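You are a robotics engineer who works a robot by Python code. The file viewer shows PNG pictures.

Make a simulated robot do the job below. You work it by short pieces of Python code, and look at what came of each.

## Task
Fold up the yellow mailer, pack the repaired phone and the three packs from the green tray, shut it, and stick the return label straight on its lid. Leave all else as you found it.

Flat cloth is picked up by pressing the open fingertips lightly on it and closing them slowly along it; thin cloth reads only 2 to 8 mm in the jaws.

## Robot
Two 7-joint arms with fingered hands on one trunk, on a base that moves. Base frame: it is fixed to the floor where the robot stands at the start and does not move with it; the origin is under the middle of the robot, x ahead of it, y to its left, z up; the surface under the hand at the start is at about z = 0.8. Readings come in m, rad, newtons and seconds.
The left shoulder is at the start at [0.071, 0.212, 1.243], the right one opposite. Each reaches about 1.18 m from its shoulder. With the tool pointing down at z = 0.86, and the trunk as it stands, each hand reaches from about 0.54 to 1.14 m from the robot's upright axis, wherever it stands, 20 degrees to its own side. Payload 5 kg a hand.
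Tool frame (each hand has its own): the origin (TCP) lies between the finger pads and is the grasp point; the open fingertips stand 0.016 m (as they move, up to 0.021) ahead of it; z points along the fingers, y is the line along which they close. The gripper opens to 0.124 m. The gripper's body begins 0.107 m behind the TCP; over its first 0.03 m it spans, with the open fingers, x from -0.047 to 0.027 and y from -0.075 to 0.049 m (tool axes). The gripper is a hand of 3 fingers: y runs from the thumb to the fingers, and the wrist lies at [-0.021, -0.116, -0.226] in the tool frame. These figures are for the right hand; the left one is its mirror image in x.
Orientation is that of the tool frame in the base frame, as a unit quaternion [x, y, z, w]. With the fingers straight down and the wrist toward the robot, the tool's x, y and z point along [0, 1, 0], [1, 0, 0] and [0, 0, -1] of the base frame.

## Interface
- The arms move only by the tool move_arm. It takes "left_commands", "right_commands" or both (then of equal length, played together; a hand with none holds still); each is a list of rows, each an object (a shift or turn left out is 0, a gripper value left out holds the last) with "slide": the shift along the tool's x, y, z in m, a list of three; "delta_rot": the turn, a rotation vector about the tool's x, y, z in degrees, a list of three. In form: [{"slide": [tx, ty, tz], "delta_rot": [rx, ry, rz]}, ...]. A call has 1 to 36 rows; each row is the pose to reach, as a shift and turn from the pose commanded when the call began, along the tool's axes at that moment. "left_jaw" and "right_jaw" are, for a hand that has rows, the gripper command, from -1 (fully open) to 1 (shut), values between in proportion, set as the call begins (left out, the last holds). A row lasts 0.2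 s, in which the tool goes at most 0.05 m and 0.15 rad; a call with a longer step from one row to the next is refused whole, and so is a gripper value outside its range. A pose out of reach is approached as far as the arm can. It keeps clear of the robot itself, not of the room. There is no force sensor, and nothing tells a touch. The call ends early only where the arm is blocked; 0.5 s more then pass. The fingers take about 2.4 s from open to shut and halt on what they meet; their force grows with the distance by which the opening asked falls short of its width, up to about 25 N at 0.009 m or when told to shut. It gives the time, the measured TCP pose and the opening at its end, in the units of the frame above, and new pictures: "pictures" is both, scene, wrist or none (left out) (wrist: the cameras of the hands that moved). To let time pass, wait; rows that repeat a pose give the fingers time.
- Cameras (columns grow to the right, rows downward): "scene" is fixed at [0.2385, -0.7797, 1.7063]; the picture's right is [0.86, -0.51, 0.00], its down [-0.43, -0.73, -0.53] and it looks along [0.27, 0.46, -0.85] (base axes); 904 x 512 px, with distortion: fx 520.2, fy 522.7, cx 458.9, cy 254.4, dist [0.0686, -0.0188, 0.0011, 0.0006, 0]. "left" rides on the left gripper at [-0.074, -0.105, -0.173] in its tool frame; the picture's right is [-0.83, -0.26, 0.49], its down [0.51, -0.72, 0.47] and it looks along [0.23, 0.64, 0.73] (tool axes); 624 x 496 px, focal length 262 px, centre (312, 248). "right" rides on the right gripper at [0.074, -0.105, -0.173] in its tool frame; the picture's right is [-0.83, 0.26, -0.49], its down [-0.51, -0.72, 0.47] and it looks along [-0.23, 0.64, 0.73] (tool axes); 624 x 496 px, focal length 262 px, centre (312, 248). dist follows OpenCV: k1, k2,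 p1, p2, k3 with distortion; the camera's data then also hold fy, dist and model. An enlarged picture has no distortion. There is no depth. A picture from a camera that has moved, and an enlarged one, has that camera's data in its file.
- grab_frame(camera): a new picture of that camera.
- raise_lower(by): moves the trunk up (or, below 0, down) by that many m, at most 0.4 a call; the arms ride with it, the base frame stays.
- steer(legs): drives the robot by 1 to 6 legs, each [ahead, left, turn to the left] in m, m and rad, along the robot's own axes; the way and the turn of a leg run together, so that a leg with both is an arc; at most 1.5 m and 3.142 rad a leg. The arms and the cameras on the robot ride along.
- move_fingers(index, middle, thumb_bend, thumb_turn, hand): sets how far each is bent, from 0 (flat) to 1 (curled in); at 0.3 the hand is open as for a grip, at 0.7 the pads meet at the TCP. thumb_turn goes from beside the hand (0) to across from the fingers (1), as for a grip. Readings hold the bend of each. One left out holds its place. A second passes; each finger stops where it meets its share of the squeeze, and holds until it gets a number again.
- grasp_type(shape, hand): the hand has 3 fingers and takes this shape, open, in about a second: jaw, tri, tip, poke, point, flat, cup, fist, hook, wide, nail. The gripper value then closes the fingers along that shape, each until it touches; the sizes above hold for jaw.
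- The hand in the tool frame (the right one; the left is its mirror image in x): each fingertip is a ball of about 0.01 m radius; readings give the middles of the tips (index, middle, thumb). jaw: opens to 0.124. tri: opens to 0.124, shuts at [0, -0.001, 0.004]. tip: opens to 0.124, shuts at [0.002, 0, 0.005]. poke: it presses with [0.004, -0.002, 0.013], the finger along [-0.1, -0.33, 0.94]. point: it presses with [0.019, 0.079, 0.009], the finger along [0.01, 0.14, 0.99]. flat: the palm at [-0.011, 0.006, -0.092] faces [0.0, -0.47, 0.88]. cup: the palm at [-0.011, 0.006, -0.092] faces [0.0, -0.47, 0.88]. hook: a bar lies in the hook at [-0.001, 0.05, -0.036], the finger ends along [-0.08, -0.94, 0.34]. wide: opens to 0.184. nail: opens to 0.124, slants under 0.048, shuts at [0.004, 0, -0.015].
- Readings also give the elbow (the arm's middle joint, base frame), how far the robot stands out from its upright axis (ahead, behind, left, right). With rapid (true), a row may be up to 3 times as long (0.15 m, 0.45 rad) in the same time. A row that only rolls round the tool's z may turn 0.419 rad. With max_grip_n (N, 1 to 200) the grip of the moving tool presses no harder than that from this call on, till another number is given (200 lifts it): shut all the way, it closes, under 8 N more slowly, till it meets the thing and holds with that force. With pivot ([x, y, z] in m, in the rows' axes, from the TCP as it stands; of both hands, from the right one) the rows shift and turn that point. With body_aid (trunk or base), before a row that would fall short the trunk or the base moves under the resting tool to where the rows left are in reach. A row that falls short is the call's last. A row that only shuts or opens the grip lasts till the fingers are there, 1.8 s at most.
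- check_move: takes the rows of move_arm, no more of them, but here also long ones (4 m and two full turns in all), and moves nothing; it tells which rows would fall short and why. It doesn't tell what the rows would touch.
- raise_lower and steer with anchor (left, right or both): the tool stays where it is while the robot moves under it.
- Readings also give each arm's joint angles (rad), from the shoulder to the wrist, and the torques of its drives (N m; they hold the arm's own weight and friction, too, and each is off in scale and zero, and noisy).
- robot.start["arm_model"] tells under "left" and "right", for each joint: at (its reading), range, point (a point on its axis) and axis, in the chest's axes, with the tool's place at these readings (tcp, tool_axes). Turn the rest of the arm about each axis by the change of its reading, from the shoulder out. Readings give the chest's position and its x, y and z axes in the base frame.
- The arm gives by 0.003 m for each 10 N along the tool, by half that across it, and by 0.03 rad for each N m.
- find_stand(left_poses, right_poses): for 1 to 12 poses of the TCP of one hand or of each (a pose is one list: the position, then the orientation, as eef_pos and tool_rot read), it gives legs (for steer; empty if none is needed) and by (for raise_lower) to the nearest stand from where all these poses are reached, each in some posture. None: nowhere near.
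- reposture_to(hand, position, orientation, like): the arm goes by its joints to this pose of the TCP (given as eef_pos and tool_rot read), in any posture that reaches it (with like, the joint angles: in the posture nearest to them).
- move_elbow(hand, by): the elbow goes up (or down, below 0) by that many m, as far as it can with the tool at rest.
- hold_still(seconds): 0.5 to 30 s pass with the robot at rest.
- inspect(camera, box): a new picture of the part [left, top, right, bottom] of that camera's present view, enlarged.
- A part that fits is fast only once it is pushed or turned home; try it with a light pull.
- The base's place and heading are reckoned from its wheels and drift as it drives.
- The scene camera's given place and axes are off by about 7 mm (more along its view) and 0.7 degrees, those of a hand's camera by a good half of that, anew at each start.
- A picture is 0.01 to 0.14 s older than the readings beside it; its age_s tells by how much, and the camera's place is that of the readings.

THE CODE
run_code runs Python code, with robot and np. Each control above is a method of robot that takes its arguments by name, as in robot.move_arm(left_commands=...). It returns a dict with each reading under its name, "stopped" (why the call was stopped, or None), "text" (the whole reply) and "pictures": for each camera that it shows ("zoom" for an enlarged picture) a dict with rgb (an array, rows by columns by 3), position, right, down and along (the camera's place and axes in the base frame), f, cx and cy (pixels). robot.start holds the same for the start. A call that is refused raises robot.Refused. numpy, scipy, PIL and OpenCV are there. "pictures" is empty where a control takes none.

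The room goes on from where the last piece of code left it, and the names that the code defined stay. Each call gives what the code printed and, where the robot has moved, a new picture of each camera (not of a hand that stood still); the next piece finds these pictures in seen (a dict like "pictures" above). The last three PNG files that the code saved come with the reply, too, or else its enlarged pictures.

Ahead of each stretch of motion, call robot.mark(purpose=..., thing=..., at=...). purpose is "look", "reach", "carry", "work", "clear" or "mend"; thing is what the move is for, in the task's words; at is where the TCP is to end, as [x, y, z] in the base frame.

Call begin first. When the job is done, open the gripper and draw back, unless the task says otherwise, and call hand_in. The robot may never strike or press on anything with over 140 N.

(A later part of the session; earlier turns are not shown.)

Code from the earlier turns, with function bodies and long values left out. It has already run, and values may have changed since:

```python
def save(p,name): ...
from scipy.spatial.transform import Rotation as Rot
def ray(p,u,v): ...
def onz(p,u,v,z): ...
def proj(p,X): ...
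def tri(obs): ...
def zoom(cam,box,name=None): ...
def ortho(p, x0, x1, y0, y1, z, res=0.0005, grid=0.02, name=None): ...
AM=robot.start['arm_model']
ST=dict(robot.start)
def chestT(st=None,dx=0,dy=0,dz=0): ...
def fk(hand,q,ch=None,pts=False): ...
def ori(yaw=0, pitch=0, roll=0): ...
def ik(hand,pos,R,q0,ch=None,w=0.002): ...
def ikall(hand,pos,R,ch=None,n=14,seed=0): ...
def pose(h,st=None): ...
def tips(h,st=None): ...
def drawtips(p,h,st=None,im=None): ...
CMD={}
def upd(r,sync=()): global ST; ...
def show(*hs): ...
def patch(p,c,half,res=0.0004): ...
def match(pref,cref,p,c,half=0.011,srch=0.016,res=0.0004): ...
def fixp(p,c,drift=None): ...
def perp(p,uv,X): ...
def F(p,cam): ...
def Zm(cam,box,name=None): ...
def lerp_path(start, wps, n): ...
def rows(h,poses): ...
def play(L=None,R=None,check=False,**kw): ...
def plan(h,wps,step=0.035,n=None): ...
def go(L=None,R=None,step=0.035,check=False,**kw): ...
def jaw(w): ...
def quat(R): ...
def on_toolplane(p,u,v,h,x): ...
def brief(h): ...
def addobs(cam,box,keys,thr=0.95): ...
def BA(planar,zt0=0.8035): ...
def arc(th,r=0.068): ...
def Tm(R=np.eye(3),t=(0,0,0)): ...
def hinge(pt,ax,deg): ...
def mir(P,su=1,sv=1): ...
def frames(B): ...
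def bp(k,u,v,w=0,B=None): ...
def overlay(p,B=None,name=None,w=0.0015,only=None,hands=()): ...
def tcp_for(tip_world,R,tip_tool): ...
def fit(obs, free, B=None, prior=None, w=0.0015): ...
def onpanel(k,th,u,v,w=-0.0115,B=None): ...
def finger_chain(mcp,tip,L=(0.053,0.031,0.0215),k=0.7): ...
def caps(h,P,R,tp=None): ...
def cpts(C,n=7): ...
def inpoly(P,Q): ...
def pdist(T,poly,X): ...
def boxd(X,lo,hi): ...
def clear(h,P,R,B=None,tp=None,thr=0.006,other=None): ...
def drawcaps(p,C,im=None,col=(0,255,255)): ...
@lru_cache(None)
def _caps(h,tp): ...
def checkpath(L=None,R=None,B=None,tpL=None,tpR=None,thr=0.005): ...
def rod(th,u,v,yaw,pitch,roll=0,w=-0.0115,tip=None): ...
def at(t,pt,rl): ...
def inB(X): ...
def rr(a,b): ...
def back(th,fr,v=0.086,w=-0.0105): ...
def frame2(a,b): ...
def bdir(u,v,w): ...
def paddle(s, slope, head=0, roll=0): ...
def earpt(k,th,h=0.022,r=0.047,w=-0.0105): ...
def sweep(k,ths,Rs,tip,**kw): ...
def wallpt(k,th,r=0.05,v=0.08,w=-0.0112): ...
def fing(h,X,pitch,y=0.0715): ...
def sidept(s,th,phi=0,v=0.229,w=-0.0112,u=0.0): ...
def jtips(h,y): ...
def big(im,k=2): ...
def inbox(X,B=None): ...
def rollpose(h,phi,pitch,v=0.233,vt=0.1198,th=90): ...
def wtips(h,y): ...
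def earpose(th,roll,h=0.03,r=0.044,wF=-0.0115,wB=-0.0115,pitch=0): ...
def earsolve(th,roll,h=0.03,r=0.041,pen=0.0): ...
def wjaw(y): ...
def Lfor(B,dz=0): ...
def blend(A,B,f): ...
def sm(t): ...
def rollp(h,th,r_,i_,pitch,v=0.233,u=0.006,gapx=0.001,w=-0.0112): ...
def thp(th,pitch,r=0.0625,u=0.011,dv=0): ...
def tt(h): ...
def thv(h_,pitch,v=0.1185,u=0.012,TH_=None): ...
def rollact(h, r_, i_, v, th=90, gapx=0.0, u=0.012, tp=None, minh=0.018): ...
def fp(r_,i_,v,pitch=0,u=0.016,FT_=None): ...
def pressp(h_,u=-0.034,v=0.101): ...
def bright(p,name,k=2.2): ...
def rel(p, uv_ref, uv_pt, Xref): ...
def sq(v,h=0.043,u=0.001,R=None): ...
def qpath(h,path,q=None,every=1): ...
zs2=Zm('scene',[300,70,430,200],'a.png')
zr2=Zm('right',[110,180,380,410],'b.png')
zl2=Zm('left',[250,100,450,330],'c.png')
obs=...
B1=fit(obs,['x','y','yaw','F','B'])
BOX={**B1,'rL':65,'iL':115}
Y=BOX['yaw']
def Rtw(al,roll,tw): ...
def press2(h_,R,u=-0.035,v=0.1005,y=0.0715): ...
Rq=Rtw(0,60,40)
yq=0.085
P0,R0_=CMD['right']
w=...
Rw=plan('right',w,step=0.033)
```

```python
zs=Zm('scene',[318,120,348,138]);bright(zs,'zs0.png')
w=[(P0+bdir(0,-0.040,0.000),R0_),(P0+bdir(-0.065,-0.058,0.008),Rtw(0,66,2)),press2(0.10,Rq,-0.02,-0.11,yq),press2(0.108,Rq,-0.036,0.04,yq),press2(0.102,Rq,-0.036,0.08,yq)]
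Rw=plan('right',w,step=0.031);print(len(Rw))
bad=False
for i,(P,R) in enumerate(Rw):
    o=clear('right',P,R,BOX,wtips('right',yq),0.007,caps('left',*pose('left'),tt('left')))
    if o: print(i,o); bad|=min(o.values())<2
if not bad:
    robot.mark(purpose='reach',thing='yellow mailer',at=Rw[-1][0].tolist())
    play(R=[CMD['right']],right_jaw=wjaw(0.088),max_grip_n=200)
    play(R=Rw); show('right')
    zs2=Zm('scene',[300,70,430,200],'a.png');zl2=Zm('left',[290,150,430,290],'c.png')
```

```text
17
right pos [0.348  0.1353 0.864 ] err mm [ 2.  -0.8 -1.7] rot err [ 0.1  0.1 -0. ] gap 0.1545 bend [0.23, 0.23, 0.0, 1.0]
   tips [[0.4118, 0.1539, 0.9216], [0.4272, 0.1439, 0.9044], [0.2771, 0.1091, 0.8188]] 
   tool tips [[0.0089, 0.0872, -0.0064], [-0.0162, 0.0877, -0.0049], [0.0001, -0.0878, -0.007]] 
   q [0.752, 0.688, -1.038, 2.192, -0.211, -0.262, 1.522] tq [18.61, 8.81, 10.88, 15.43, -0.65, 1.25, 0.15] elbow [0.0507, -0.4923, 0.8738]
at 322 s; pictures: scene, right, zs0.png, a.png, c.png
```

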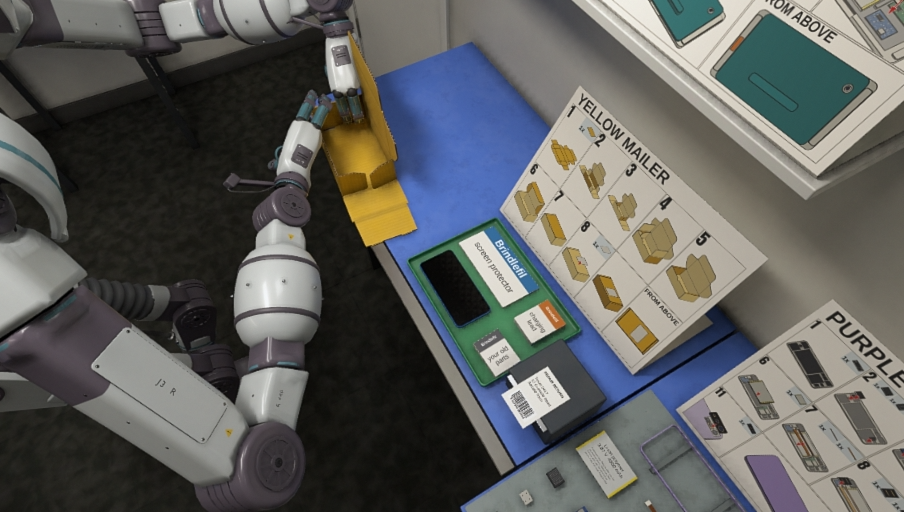

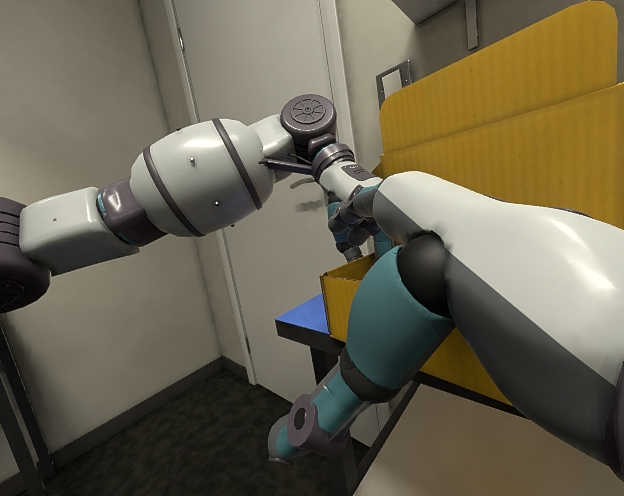

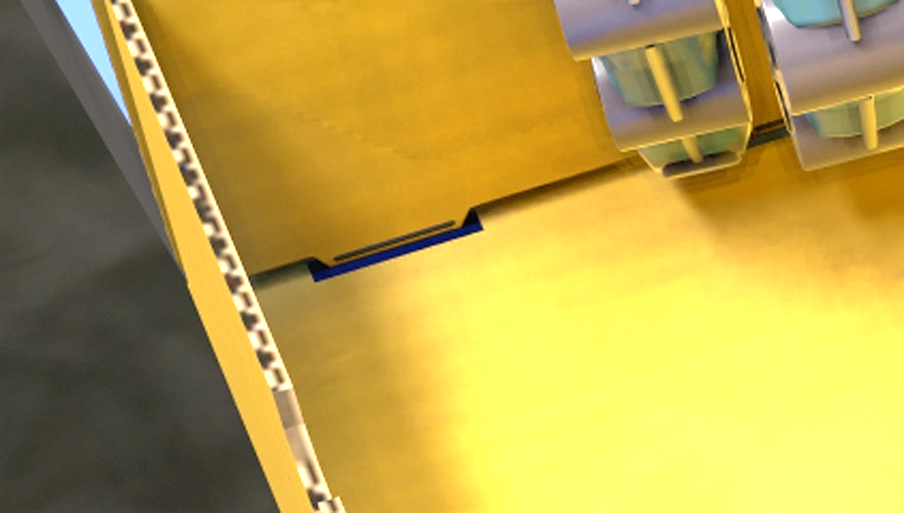

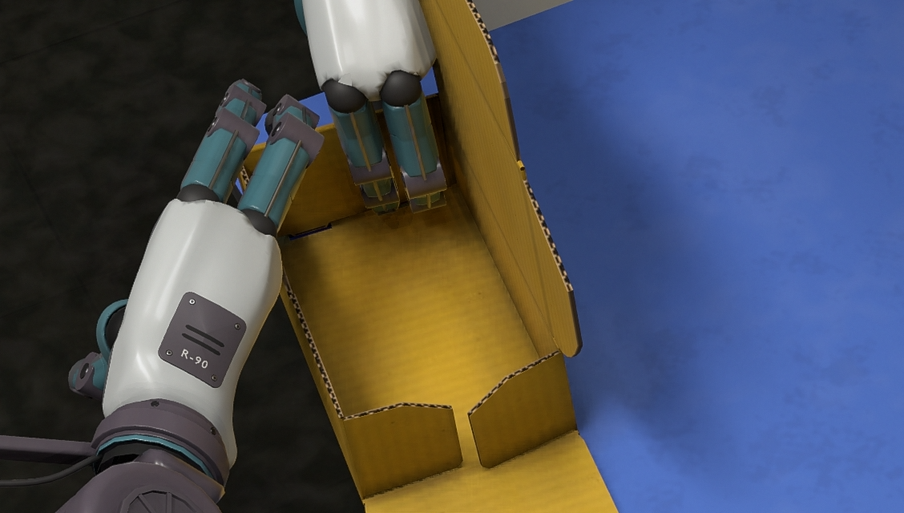

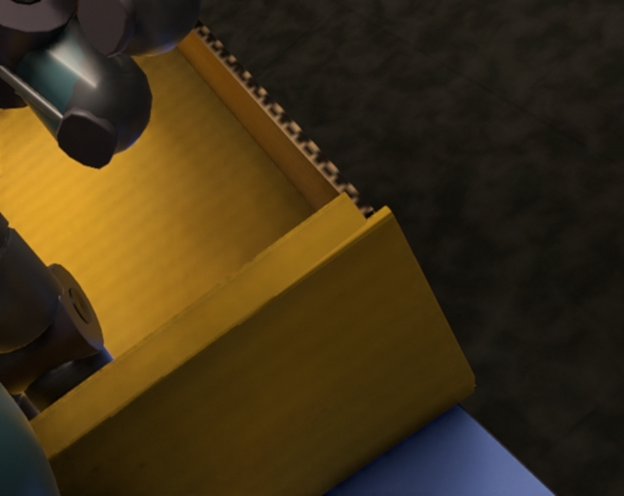

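```python
za=Zm('right',[310,250,360,290],'za.png')
obs=[(zs2,'F',-0.1295,-0.105,342,418,0),(zs2,'B',0.1295,-0.105,558,352,0),(zl2,'oL',-0.063,0.1765,385,211,0),(zl2,'oL',-0.063,0.1075,475,386,-0.0015),(zs2,'base',-0.045,0.099,289,241,0.0015)]
B1=fit(obs,['x','y','yaw'])
overlay(za,B1,'zao.png',w=0,only=['oL','rL','F']);overlay(zl2,B1,'c.png',w=0,only=['oL','rL','F'],hands=('right',))
```

```text
{'x': 0.4491, 'y': 0.0629, 'yaw': -6.821} res mm [2.3 2.5 1.7 1.  0.7]
at 322 s; pictures: za.png, zao.png, c.png
```

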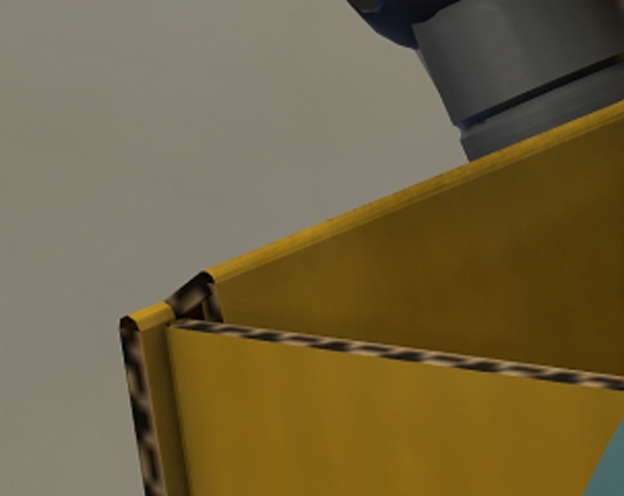

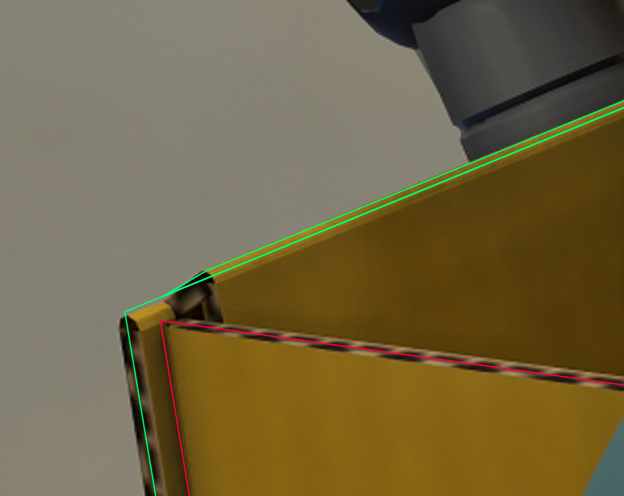

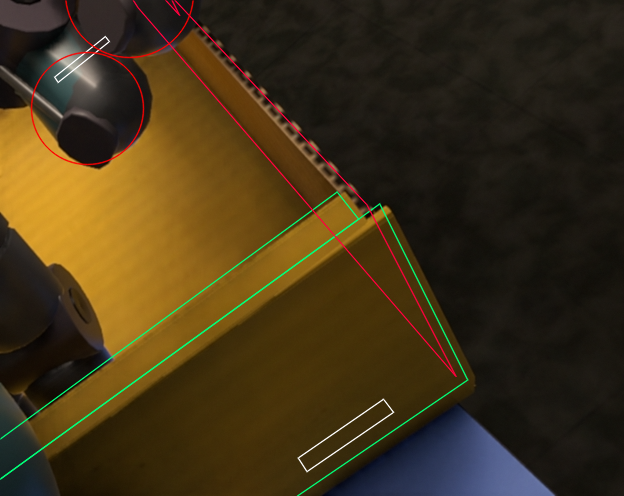

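```python
BOX=B1;Y=BOX['yaw']
Xi,r_=tri([(za,207,283),(zl2,346,197)]);Xo,r2=tri([(za,170,308),(zl2,367,222)]);print(inbox([Xo,Xi]).round(4),r_,r2,inbox(tips('right')).round(4))
vi=inbox(Xi)[0][1];MT=np.array([-0.016,0.0875,-0.005])
def press3(h_,v,u=-0.036): return (tcp_for(bp('base',u,v,h_),Rq,MT),Rq)
Rw=plan('right',[press3(0.094,vi-0.002),press3(0.084,vi-0.001),press3(0.074,vi-0.001)],n=6)
robot.mark(purpose='work',thing='yellow mailer',at=Rw[-1][0].tolist())
play(R=Rw); show('right');print(inbox(tips('right')).round(4))
za=Zm('right',[310,235,370,285],'za.png');zc=Zm('left',[300,180,400,260],'zc.png');zs=Zm('scene',[318,120,348,138]);bright(zs,'zs.png')
```

```text
[[-0.0589  0.1075  0.0676]
 [-0.0589  0.1022  0.0703]] [0.0006, 0.0006] [0.0008, 0.0008] [[-0.0479  0.0859  0.1196]
 [-0.0314  0.0778  0.1024]
 [-0.1763  0.0254  0.0168]]
right pos [0.3465 0.1592 0.8359] err mm [-0.1  0.2  0.5] rot err [ 0.3 -0.5 -0.3] gap 0.1555 bend [0.23, 0.22, 0.0, 1.0]
   tips [[0.4098, 0.1773, 0.8942], [0.4256, 0.1678, 0.8805], [0.2759, 0.1335, 0.7899]] 
   tool tips [[0.0089, 0.0872, -0.0064], [-0.0139, 0.0899, -0.0061], [0.0001, -0.0878, -0.007]] 
   q [0.707, 0.616, -1.03, 2.122, -0.251, -0.227, 1.487] tq [16.02, 6.88, 7.93, 12.18, -0.04, 0.6, 0.24] elbow [0.0373, -0.4641, 0.8512]
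[[-0.0526  0.1088  0.0922]
 [-0.0358  0.1013  0.0785]
 [-0.1803  0.0495 -0.0121]]
at 323 s; pictures: scene, right, za.png, zc.png, zs.png
```

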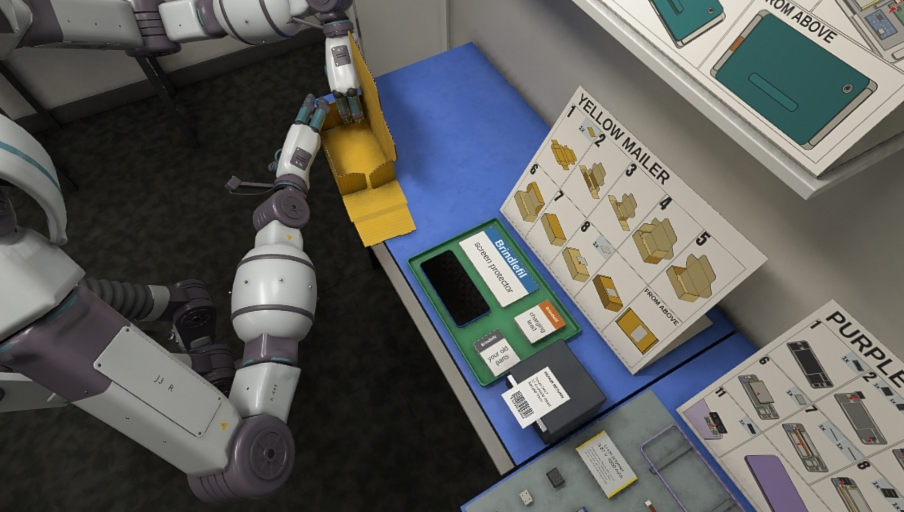

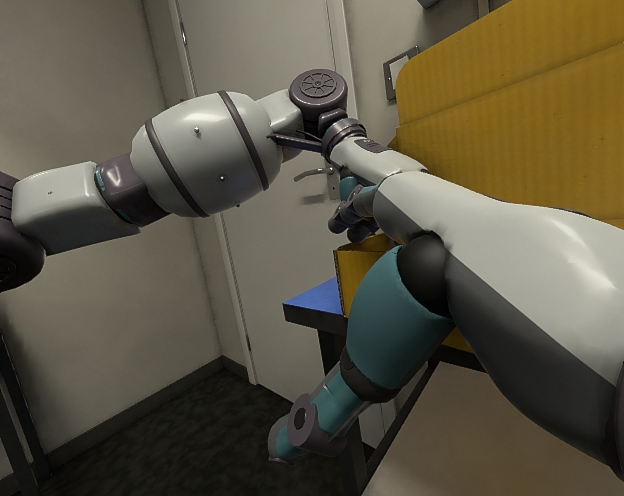

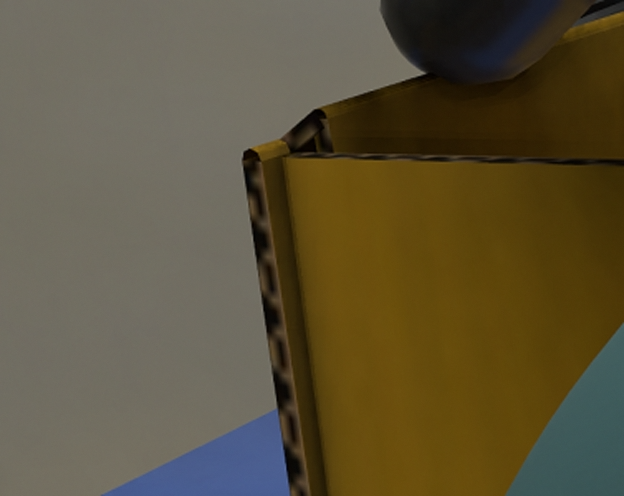

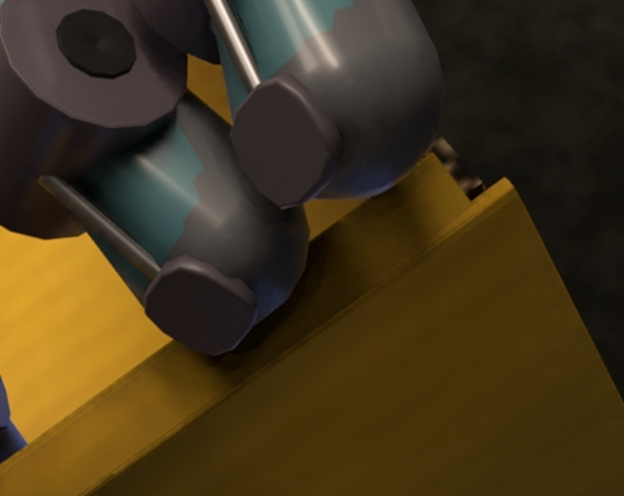

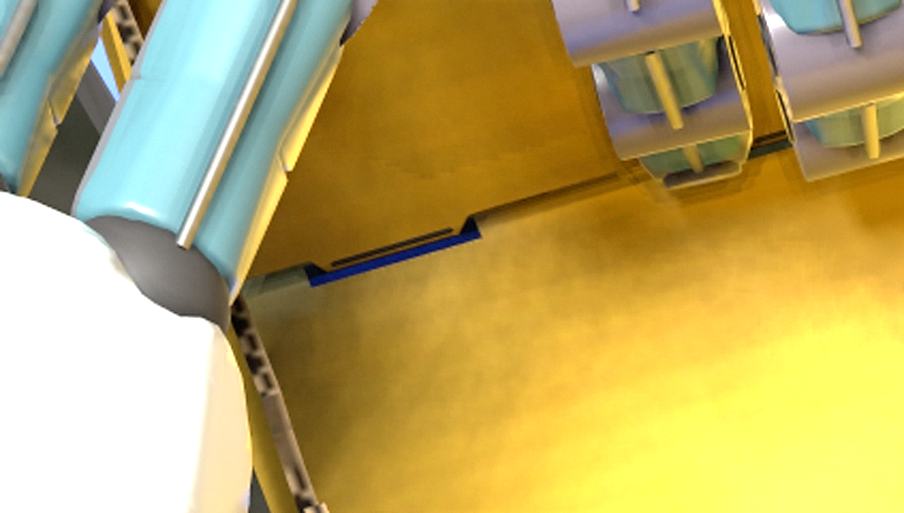

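```python
Rw=plan('right',[press3(0.060,vi-0.001)],n=3)
robot.mark(purpose='work',thing='yellow mailer',at=Rw[-1][0].tolist())
play(R=Rw);print(inbox(tips('right')).round(4))
zs=Zm('scene',[318,120,348,138]);bright(zs,'zs0.png')
play(L=[CMD['left']]*2,left_jaw=1.0,max_grip_n=12)
show();print(inbox(tips('right')).round(4))
za=Zm('right',[320,230,380,280],'za.png');zs=Zm('scene',[318,120,348,138]);bright(zs,'zs.png')
```

```text
[[-0.0542  0.1068  0.0871]
 [-0.0361  0.1005  0.0777]
 [-0.1788  0.048  -0.0219]]
left pos [0.4852 0.1628 0.8241] err mm [ 0.9 -0.9 -1.6] rot err [0.1 0.2 0.1] gap 0.0038 bend [0.69, 0.7, 0.67, 1.0]
   tips [[0.474, 0.1537, 0.8189], [0.4991, 0.1501, 0.8204], [0.4876, 0.1769, 0.8202]] 
   tool tips [[-0.0088, 0.0114, 0.0052], [0.0164, 0.0092, 0.0036], [-0.0008, -0.0143, 0.0039]] 
   q [1.08, 0.696, -0.625, 1.766, 1.504, -1.567, -1.082] tq [35.1, 5.22, 13.3, 11.28, 2.58, 0.36, 0.03] elbow [0.1687, 0.5009, 0.9456]
right pos [0.3483 0.1578 0.8291] err mm [ 1.7 -1.2  7.7] rot err [ 0.9 -3.1 -0.1] gap 0.1563 bend [0.23, 0.22, 0.0, 1.0]
   tips [[0.4087, 0.1755, 0.8904], [0.4266, 0.1658, 0.8781], [0.2799, 0.1325, 0.7795]] 
   tool tips [[0.0089, 0.0872, -0.0064], [-0.0145, 0.0913, -0.0066], [0.0002, -0.0879, -0.0068]] 
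   q [0.67, 0.6, -0.998, 2.096, -0.288, -0.164, 1.464] tq [7.15, 11.38, 2.12, 3.86, 0.66, -2.42, 0.38] elbow [0.0284, -0.4586, 0.8448]
[[-0.0535  0.107   0.0884]
 [-0.0346  0.0995  0.0761]
 [-0.1762  0.049  -0.0225]]
at 325 s; pictures: scene, right, zs0.png, za.png, zs.png
```

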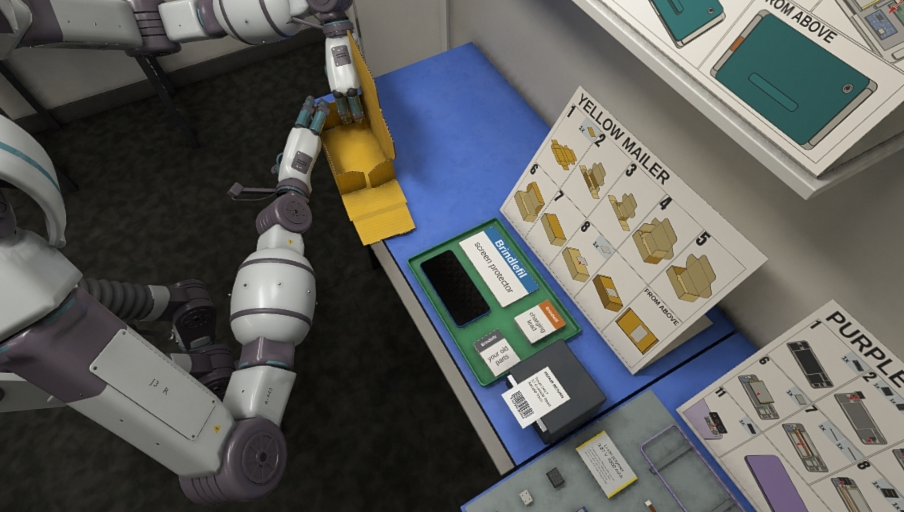

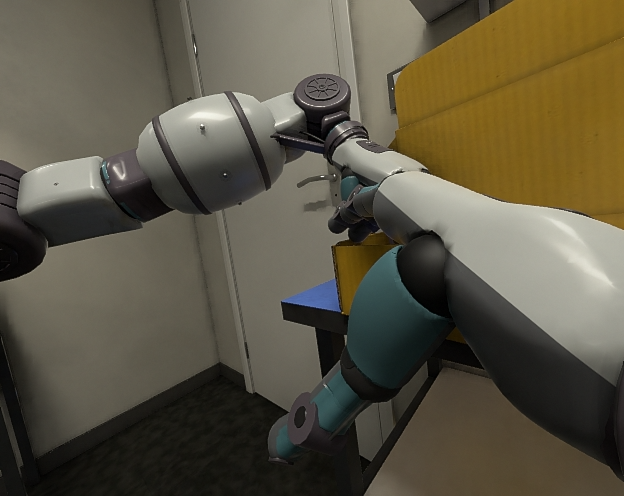

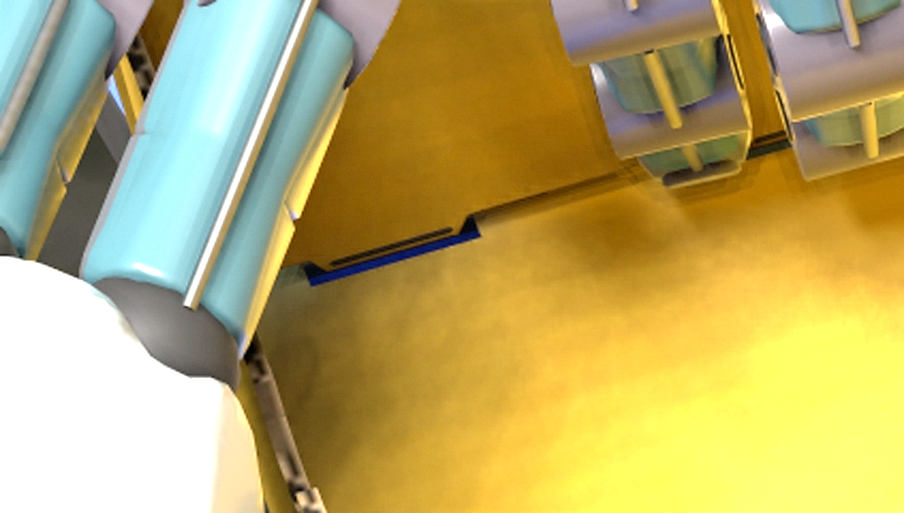

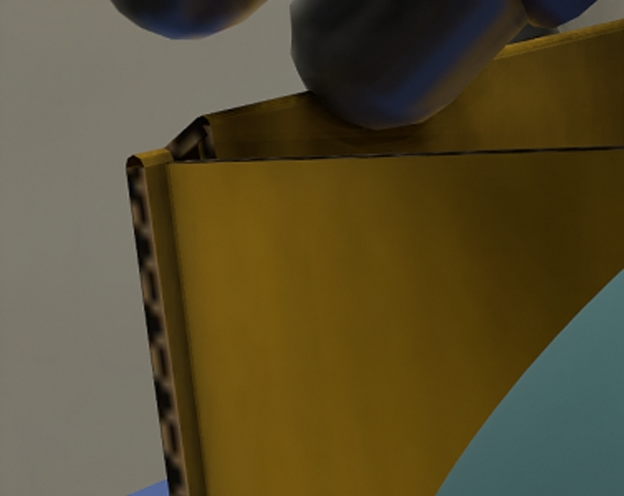

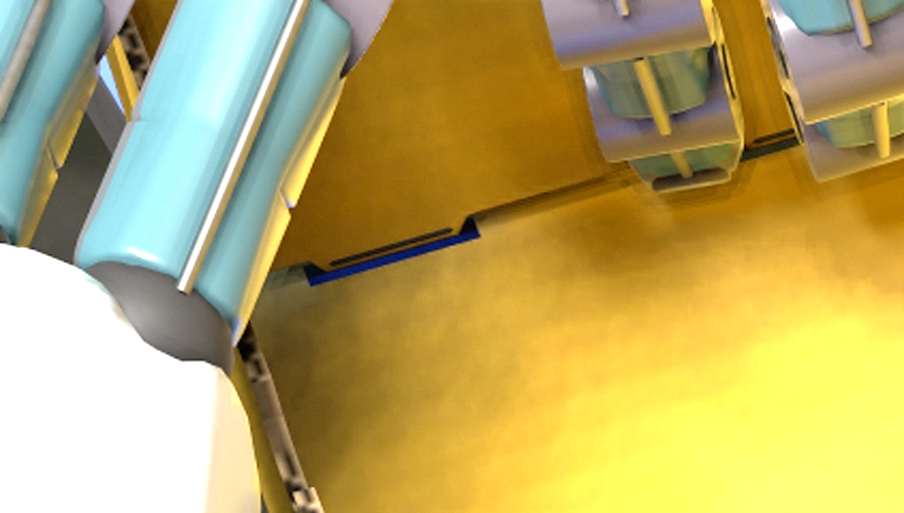

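```python
zc=Zm('left',[310,195,390,260],'zc.png');overlay(zc,BOX,'zco.png',w=0,only=['oL','rL'],hands=('right',))
zb=Zm('right',[330,225,370,255]);bright(zb,'zb.png',2)
```

```text
at 325 s; pictures: zc.png, zco.png, zb.png
```

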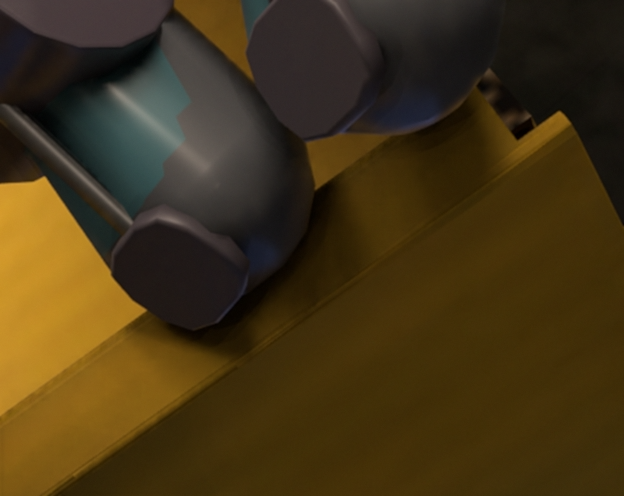

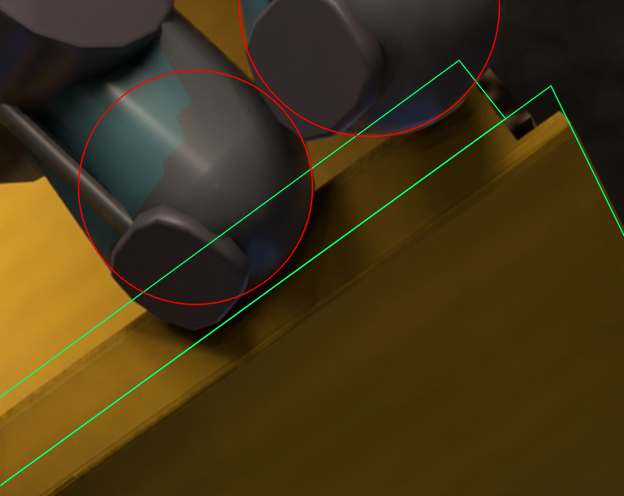

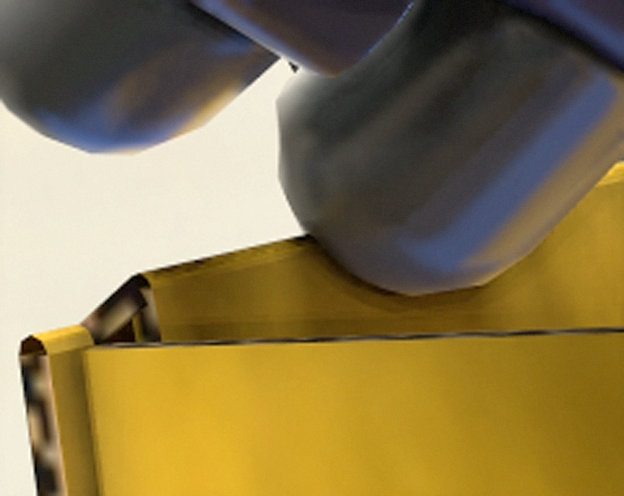

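```python
Rw=plan('right',[press3(0.048,vi+0.0015)],n=4)
Lw=plan('left',[(CMD['left'][0]+[0,0,-0.006],None)],n=4)
robot.mark(purpose='work',thing='yellow mailer',at=Rw[-1][0].tolist())
play(L=Lw,R=Rw)
show();print(inbox(tips('right')).round(4),inbox(tips('left')).round(4))
zb=Zm('right',[325,222,365,252]);bright(zb,'zb.png',2);zc=Zm('left',[310,195,390,260],'zc.png');zs=Zm('scene',[318,120,348,138]);bright(zs,'zs.png')
```

```text
left pos [0.4827 0.163  0.823 ] err mm [-1.6 -0.7  3.3] rot err [ 0.1 -0.1  0.2] gap 0.0049 bend [0.7, 0.7, 0.67, 1.0]
   tips [[0.4718, 0.1552, 0.8186], [0.4966, 0.1504, 0.8194], [0.4851, 0.1783, 0.8207]] 
   tool tips [[-0.0089, 0.0101, 0.0044], [0.0164, 0.0092, 0.0036], [-0.0011, -0.0154, 0.0023]] 
   q [1.079, 0.696, -0.625, 1.765, 1.501, -1.564, -1.086] tq [32.53, 6.21, 10.1, 9.97, 2.04, 0.2, -0.12] elbow [0.1687, 0.5009, 0.9456]
right pos [0.3482 0.1597 0.8234] err mm [ 1.3 -1.8 14. ] rot err [ 1.4 -4.9 -0. ] gap 0.1564 bend [0.23, 0.21, 0.0, 1.0]
   tips [[0.4067, 0.1769, 0.8867], [0.4255, 0.1677, 0.8766], [0.281, 0.1327, 0.7722]] 
   tool tips [[0.0089, 0.0872, -0.0064], [-0.0137, 0.0929, -0.007], [0.0, -0.0882, -0.009]] 
   q [0.641, 0.579, -0.974, 2.07, -0.316, -0.119, 1.445] tq [-0.21, 16.14, -3.59, -3.24, 0.97, -4.61, 0.55] elbow [0.0151, -0.4504, 0.8356]
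[[-0.0557  0.1081  0.0847]
 [-0.0359  0.1012  0.0746]
 [-0.1752  0.0493 -0.0298]] [[0.0115 0.0943 0.0166]
 [0.0368 0.0924 0.0174]
 [0.022  0.1188 0.0187]]
at 327 s; pictures: scene, right, zb.png, zc.png, zs.png
```

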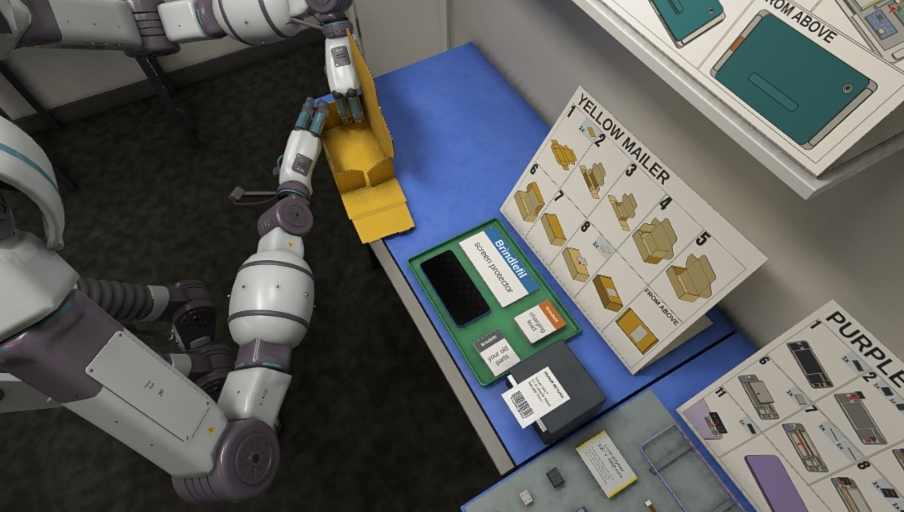

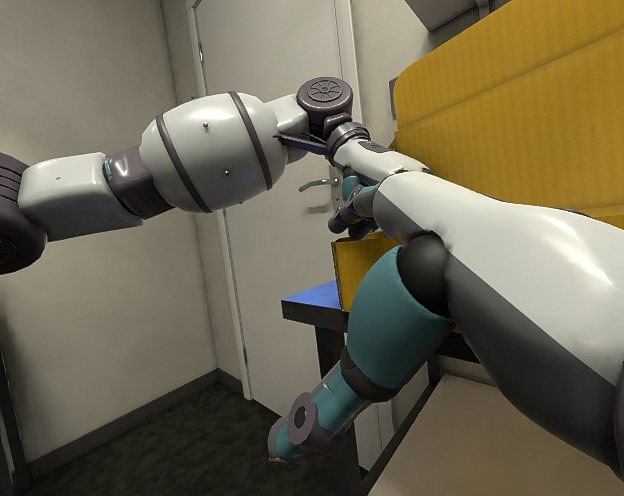

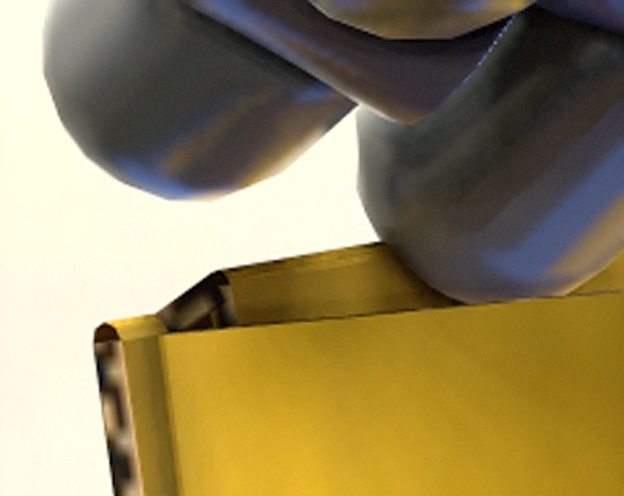

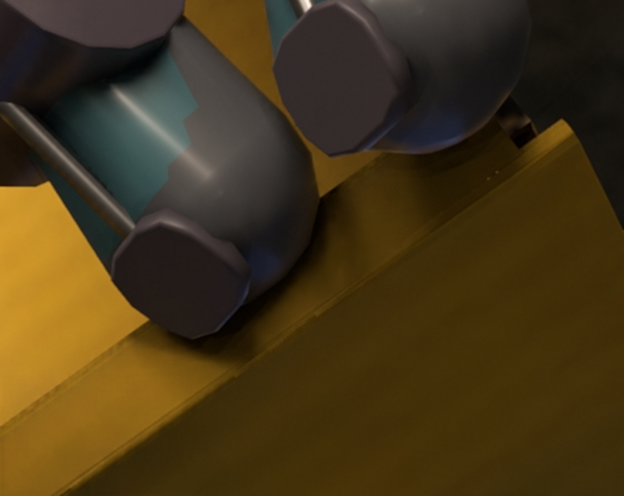

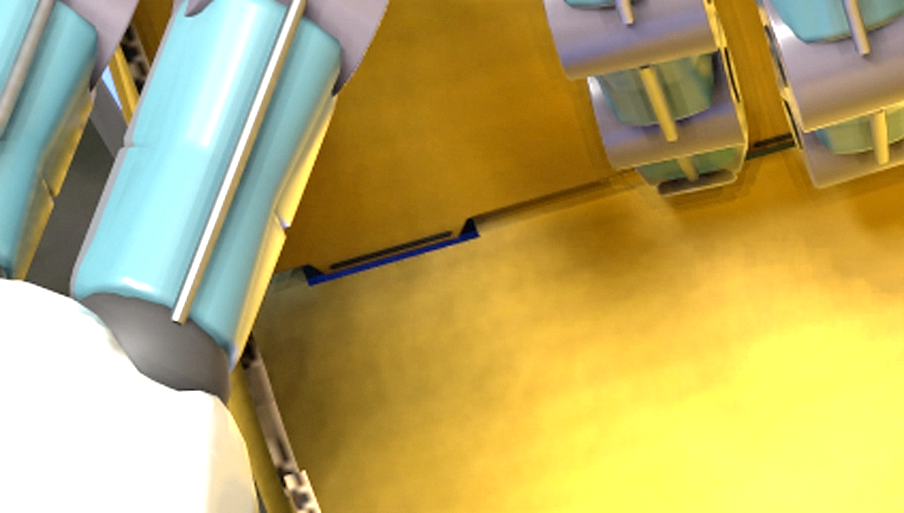

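```python
Rq0=Rq; Rq=Rot.from_rotvec(np.radians(3)*bdir(0,1,0)).as_matrix()@Rq0
Rw=plan('right',[press3(0.040,vi+0.003)],n=4)
Lw=plan('left',[(CMD['left'][0]+[0,0,-0.003],None)],n=4)
robot.mark(purpose='work',thing='yellow mailer',at=Rw[-1][0].tolist())
play(L=Lw,R=Rw)
show();print(inbox(tips('right')).round(4),inbox(tips('left')).round(4))
zb=Zm('right',[325,222,365,252]);bright(zb,'zb.png',2);zc=Zm('left',[310,195,390,260],'zc.png');zs=Zm('scene',[318,120,348,138]);bright(zs,'zs.png')
```

```text
left pos [0.4834 0.1629 0.8234] err mm [-0.9 -0.8  6.7] rot err [ 0.1 -0.1  0.2] gap 0.0051 bend [0.7, 0.7, 0.67, 1.0]
   tips [[0.4725, 0.1551, 0.819], [0.4973, 0.1503, 0.8198], [0.4858, 0.1782, 0.8211]] 
   tool tips [[-0.0089, 0.0101, 0.0044], [0.0164, 0.0092, 0.0036], [-0.0011, -0.0154, 0.0023]] 
   q [1.077, 0.696, -0.627, 1.763, 1.499, -1.562, -1.087] tq [30.11, 5.84, 8.05, 8.64, 1.73, 0.06, -0.11] elbow [0.1687, 0.5009, 0.9456]
right pos [0.3459 0.16   0.8246] err mm [ 0.9 -3.3 19.1] rot err [ 1.6 -6.7 -0.1] gap 0.1568 bend [0.23, 0.2, 0.0, 1.0]
   tips [[0.4056, 0.1766, 0.8869], [0.4256, 0.1673, 0.8773], [0.2777, 0.1335, 0.7745]] 
   tool tips [[0.0089, 0.0872, -0.0064], [-0.0139, 0.0945, -0.0075], [0.0, -0.0882, -0.009]] 
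   q [0.634, 0.578, -0.97, 2.072, -0.307, -0.126, 1.454] tq [-6.63, 19.85, -7.45, -10.1, 1.6, -6.69, 0.75] elbow [0.015, -0.4503, 0.8339]
[[-0.0567  0.1077  0.0849]
 [-0.0358  0.1009  0.0753]
 [-0.1786  0.0497 -0.0275]] [[0.0123 0.0942 0.017 ]
 [0.0375 0.0924 0.0178]
 [0.0227 0.1188 0.0191]]
at 328 s; pictures: scene, zb.png, zc.png, zs.png
```

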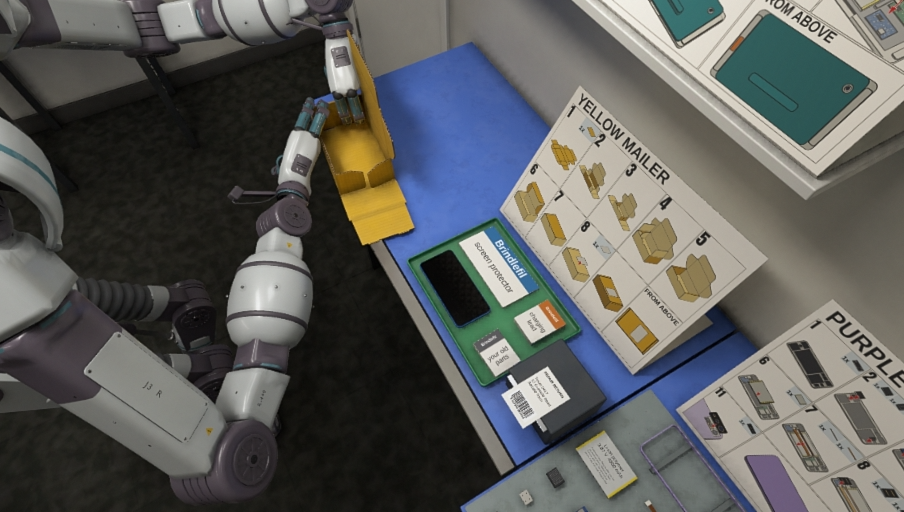

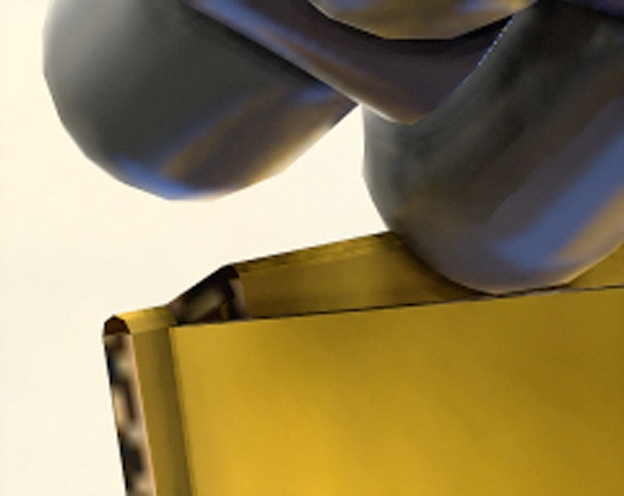

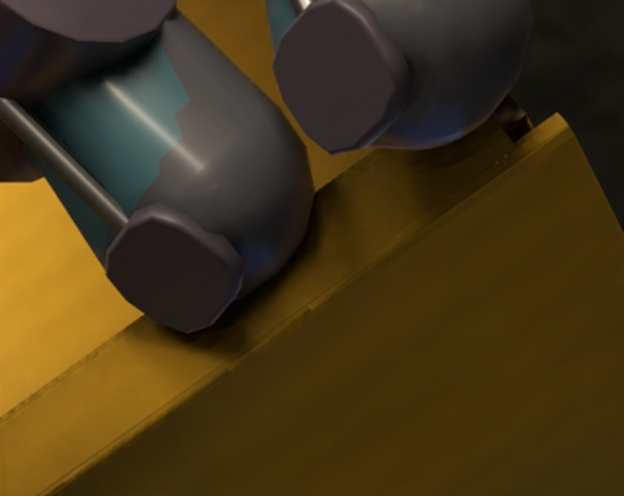

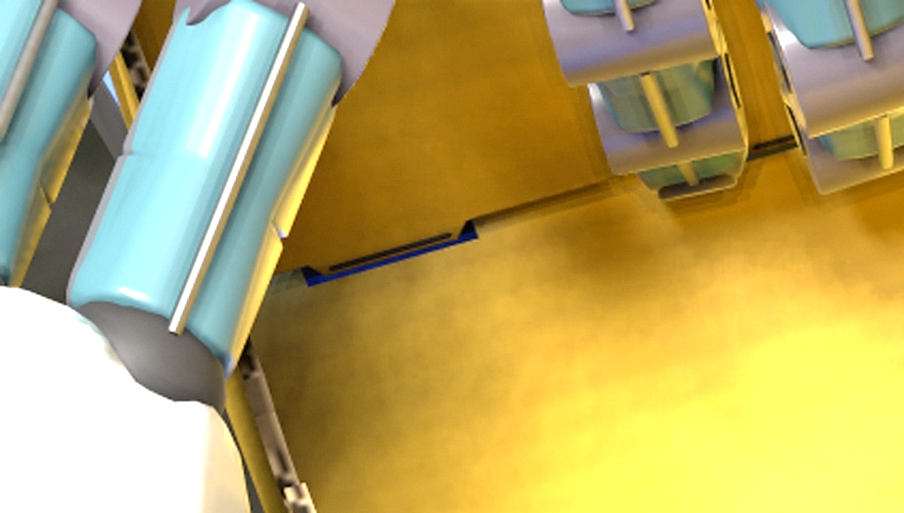

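```python
Rq=Rq0
Rw=plan('right',[press3(0.090,vi-0.001)],n=5)
Lw=plan('left',[(CMD['left'][0]+[0,0,0.006],None)],n=5)
robot.mark(purpose='clear',thing='yellow mailer',at=Rw[-1][0].tolist())
play(L=Lw,R=Rw)
show('left');print(inbox(tips('right')).round(4),inbox(tips('left')).round(4))
zb=Zm('right',[315,240,355,270]);bright(zb,'zb.png',2);zc=Zm('left',[330,180,410,245],'zc.png');zs=Zm('scene',[318,120,348,138]);bright(zs,'zs.png')
```

```text
left pos [0.484  0.1634 0.8243] err mm [-0.3 -0.3  1.6] rot err [ 0.1  0.1 -0. ] gap 0.0046 bend [0.68, 0.7, 0.68, 1.0]
   tips [[0.4729, 0.154, 0.819], [0.4975, 0.1513, 0.8192], [0.4851, 0.1773, 0.8217]] 
   tool tips [[-0.0086, 0.0117, 0.0053], [0.0159, 0.0087, 0.005], [-0.0021, -0.0138, 0.0026]] 
   q [1.079, 0.696, -0.627, 1.768, 1.503, -1.567, -1.082] tq [35.53, 7.9, 13.77, 7.96, 1.06, 0.86, -0.24] elbow [0.1687, 0.5009, 0.9456]
[[-0.0506  0.1101  0.112 ]
 [-0.0421  0.0971  0.078 ]
 [-0.1754  0.0501  0.0046]] [[0.0129 0.0932 0.017 ]
 [0.0375 0.0935 0.0172]
 [0.0222 0.1178 0.0197]]
at 330 s; pictures: scene, right, zb.png, zc.png, zs.png
```

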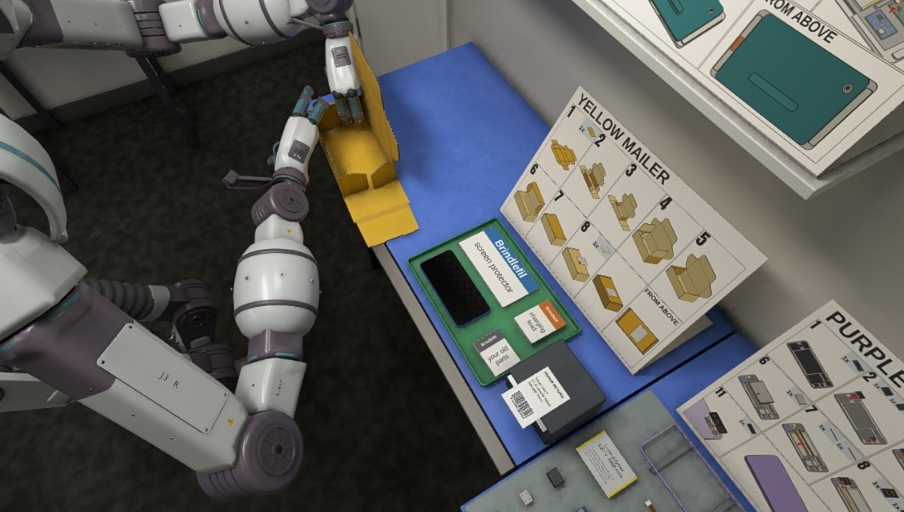

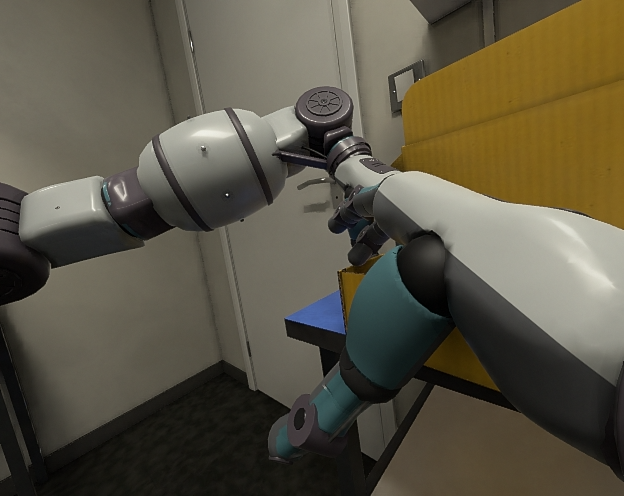

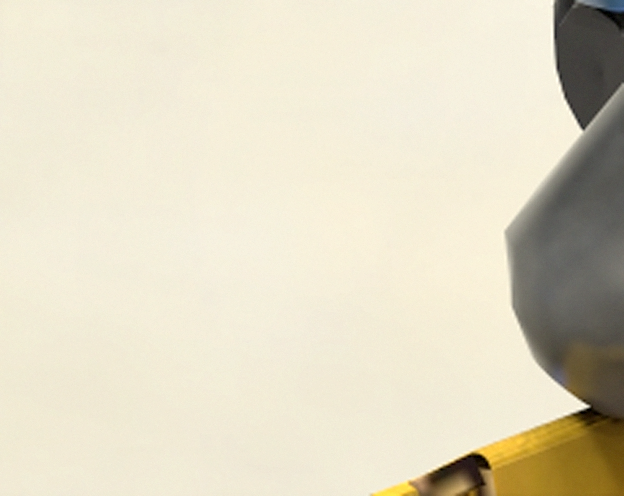

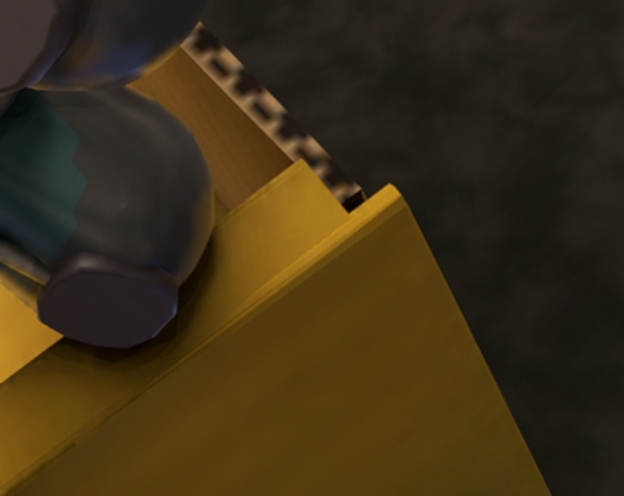

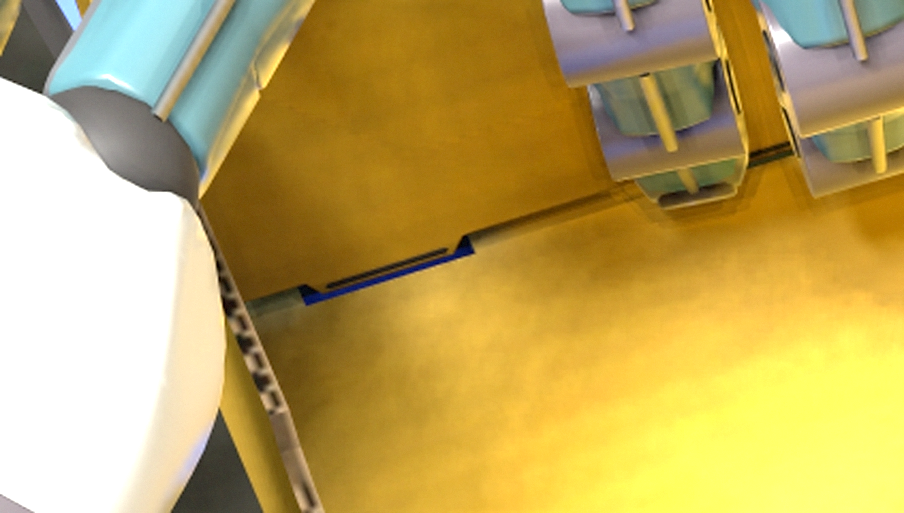

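```python
print(tt('right'),ST['right_bend'])
Rw=plan('right',[press3(0.118,vi-0.02)],n=3)
robot.mark(purpose='clear',thing='yellow mailer',at=Rw[-1][0].tolist())
play(R=Rw)
show('right');print(inbox(tips('right')).round(4),inbox(tips('left')).round(4))
zb=Zm('right',[310,265,360,305],'zb.png');zc=Zm('left',[330,180,410,245],'zc.png');zs=Zm('scene',[318,120,348,138]);bright(zs,'zs.png')
```

```text
[[ 0.0089  0.0872 -0.0064]
 [-0.0236  0.0696 -0.0008]
 [-0.0001 -0.0878 -0.0066]] [0.23, 0.33, 0.0, 1.0]
right pos [0.346  0.1386 0.8789] err mm [ 1.7 -1.6 -0.5] rot err [ 0.  -0.1 -0.1] gap 0.1542 bend [0.23, 0.23, 0.0, 1.0]
   tips [[0.4096, 0.1572, 0.9366], [0.4239, 0.1476, 0.9204], [0.2753, 0.1127, 0.8332]] 
   tool tips [[0.0089, 0.0872, -0.0064], [-0.0147, 0.0874, -0.0051], [-0.0001, -0.0878, -0.0066]] 
   q [0.775, 0.689, -1.051, 2.222, -0.195, -0.302, 1.518] tq [19.35, 7.24, 11.01, 15.68, -0.43, 1.21, 0.1] elbow [0.0566, -0.4889, 0.8757]
[[-0.0504  0.0889  0.1346]
 [-0.035   0.081   0.1184]
 [-0.1785  0.0288  0.0312]] [[0.0114 0.0939 0.0164]
 [0.0358 0.0934 0.0175]
 [0.0207 0.1185 0.0191]]
at 331 s; pictures: scene, right, zb.png, zc.png, zs.png
```

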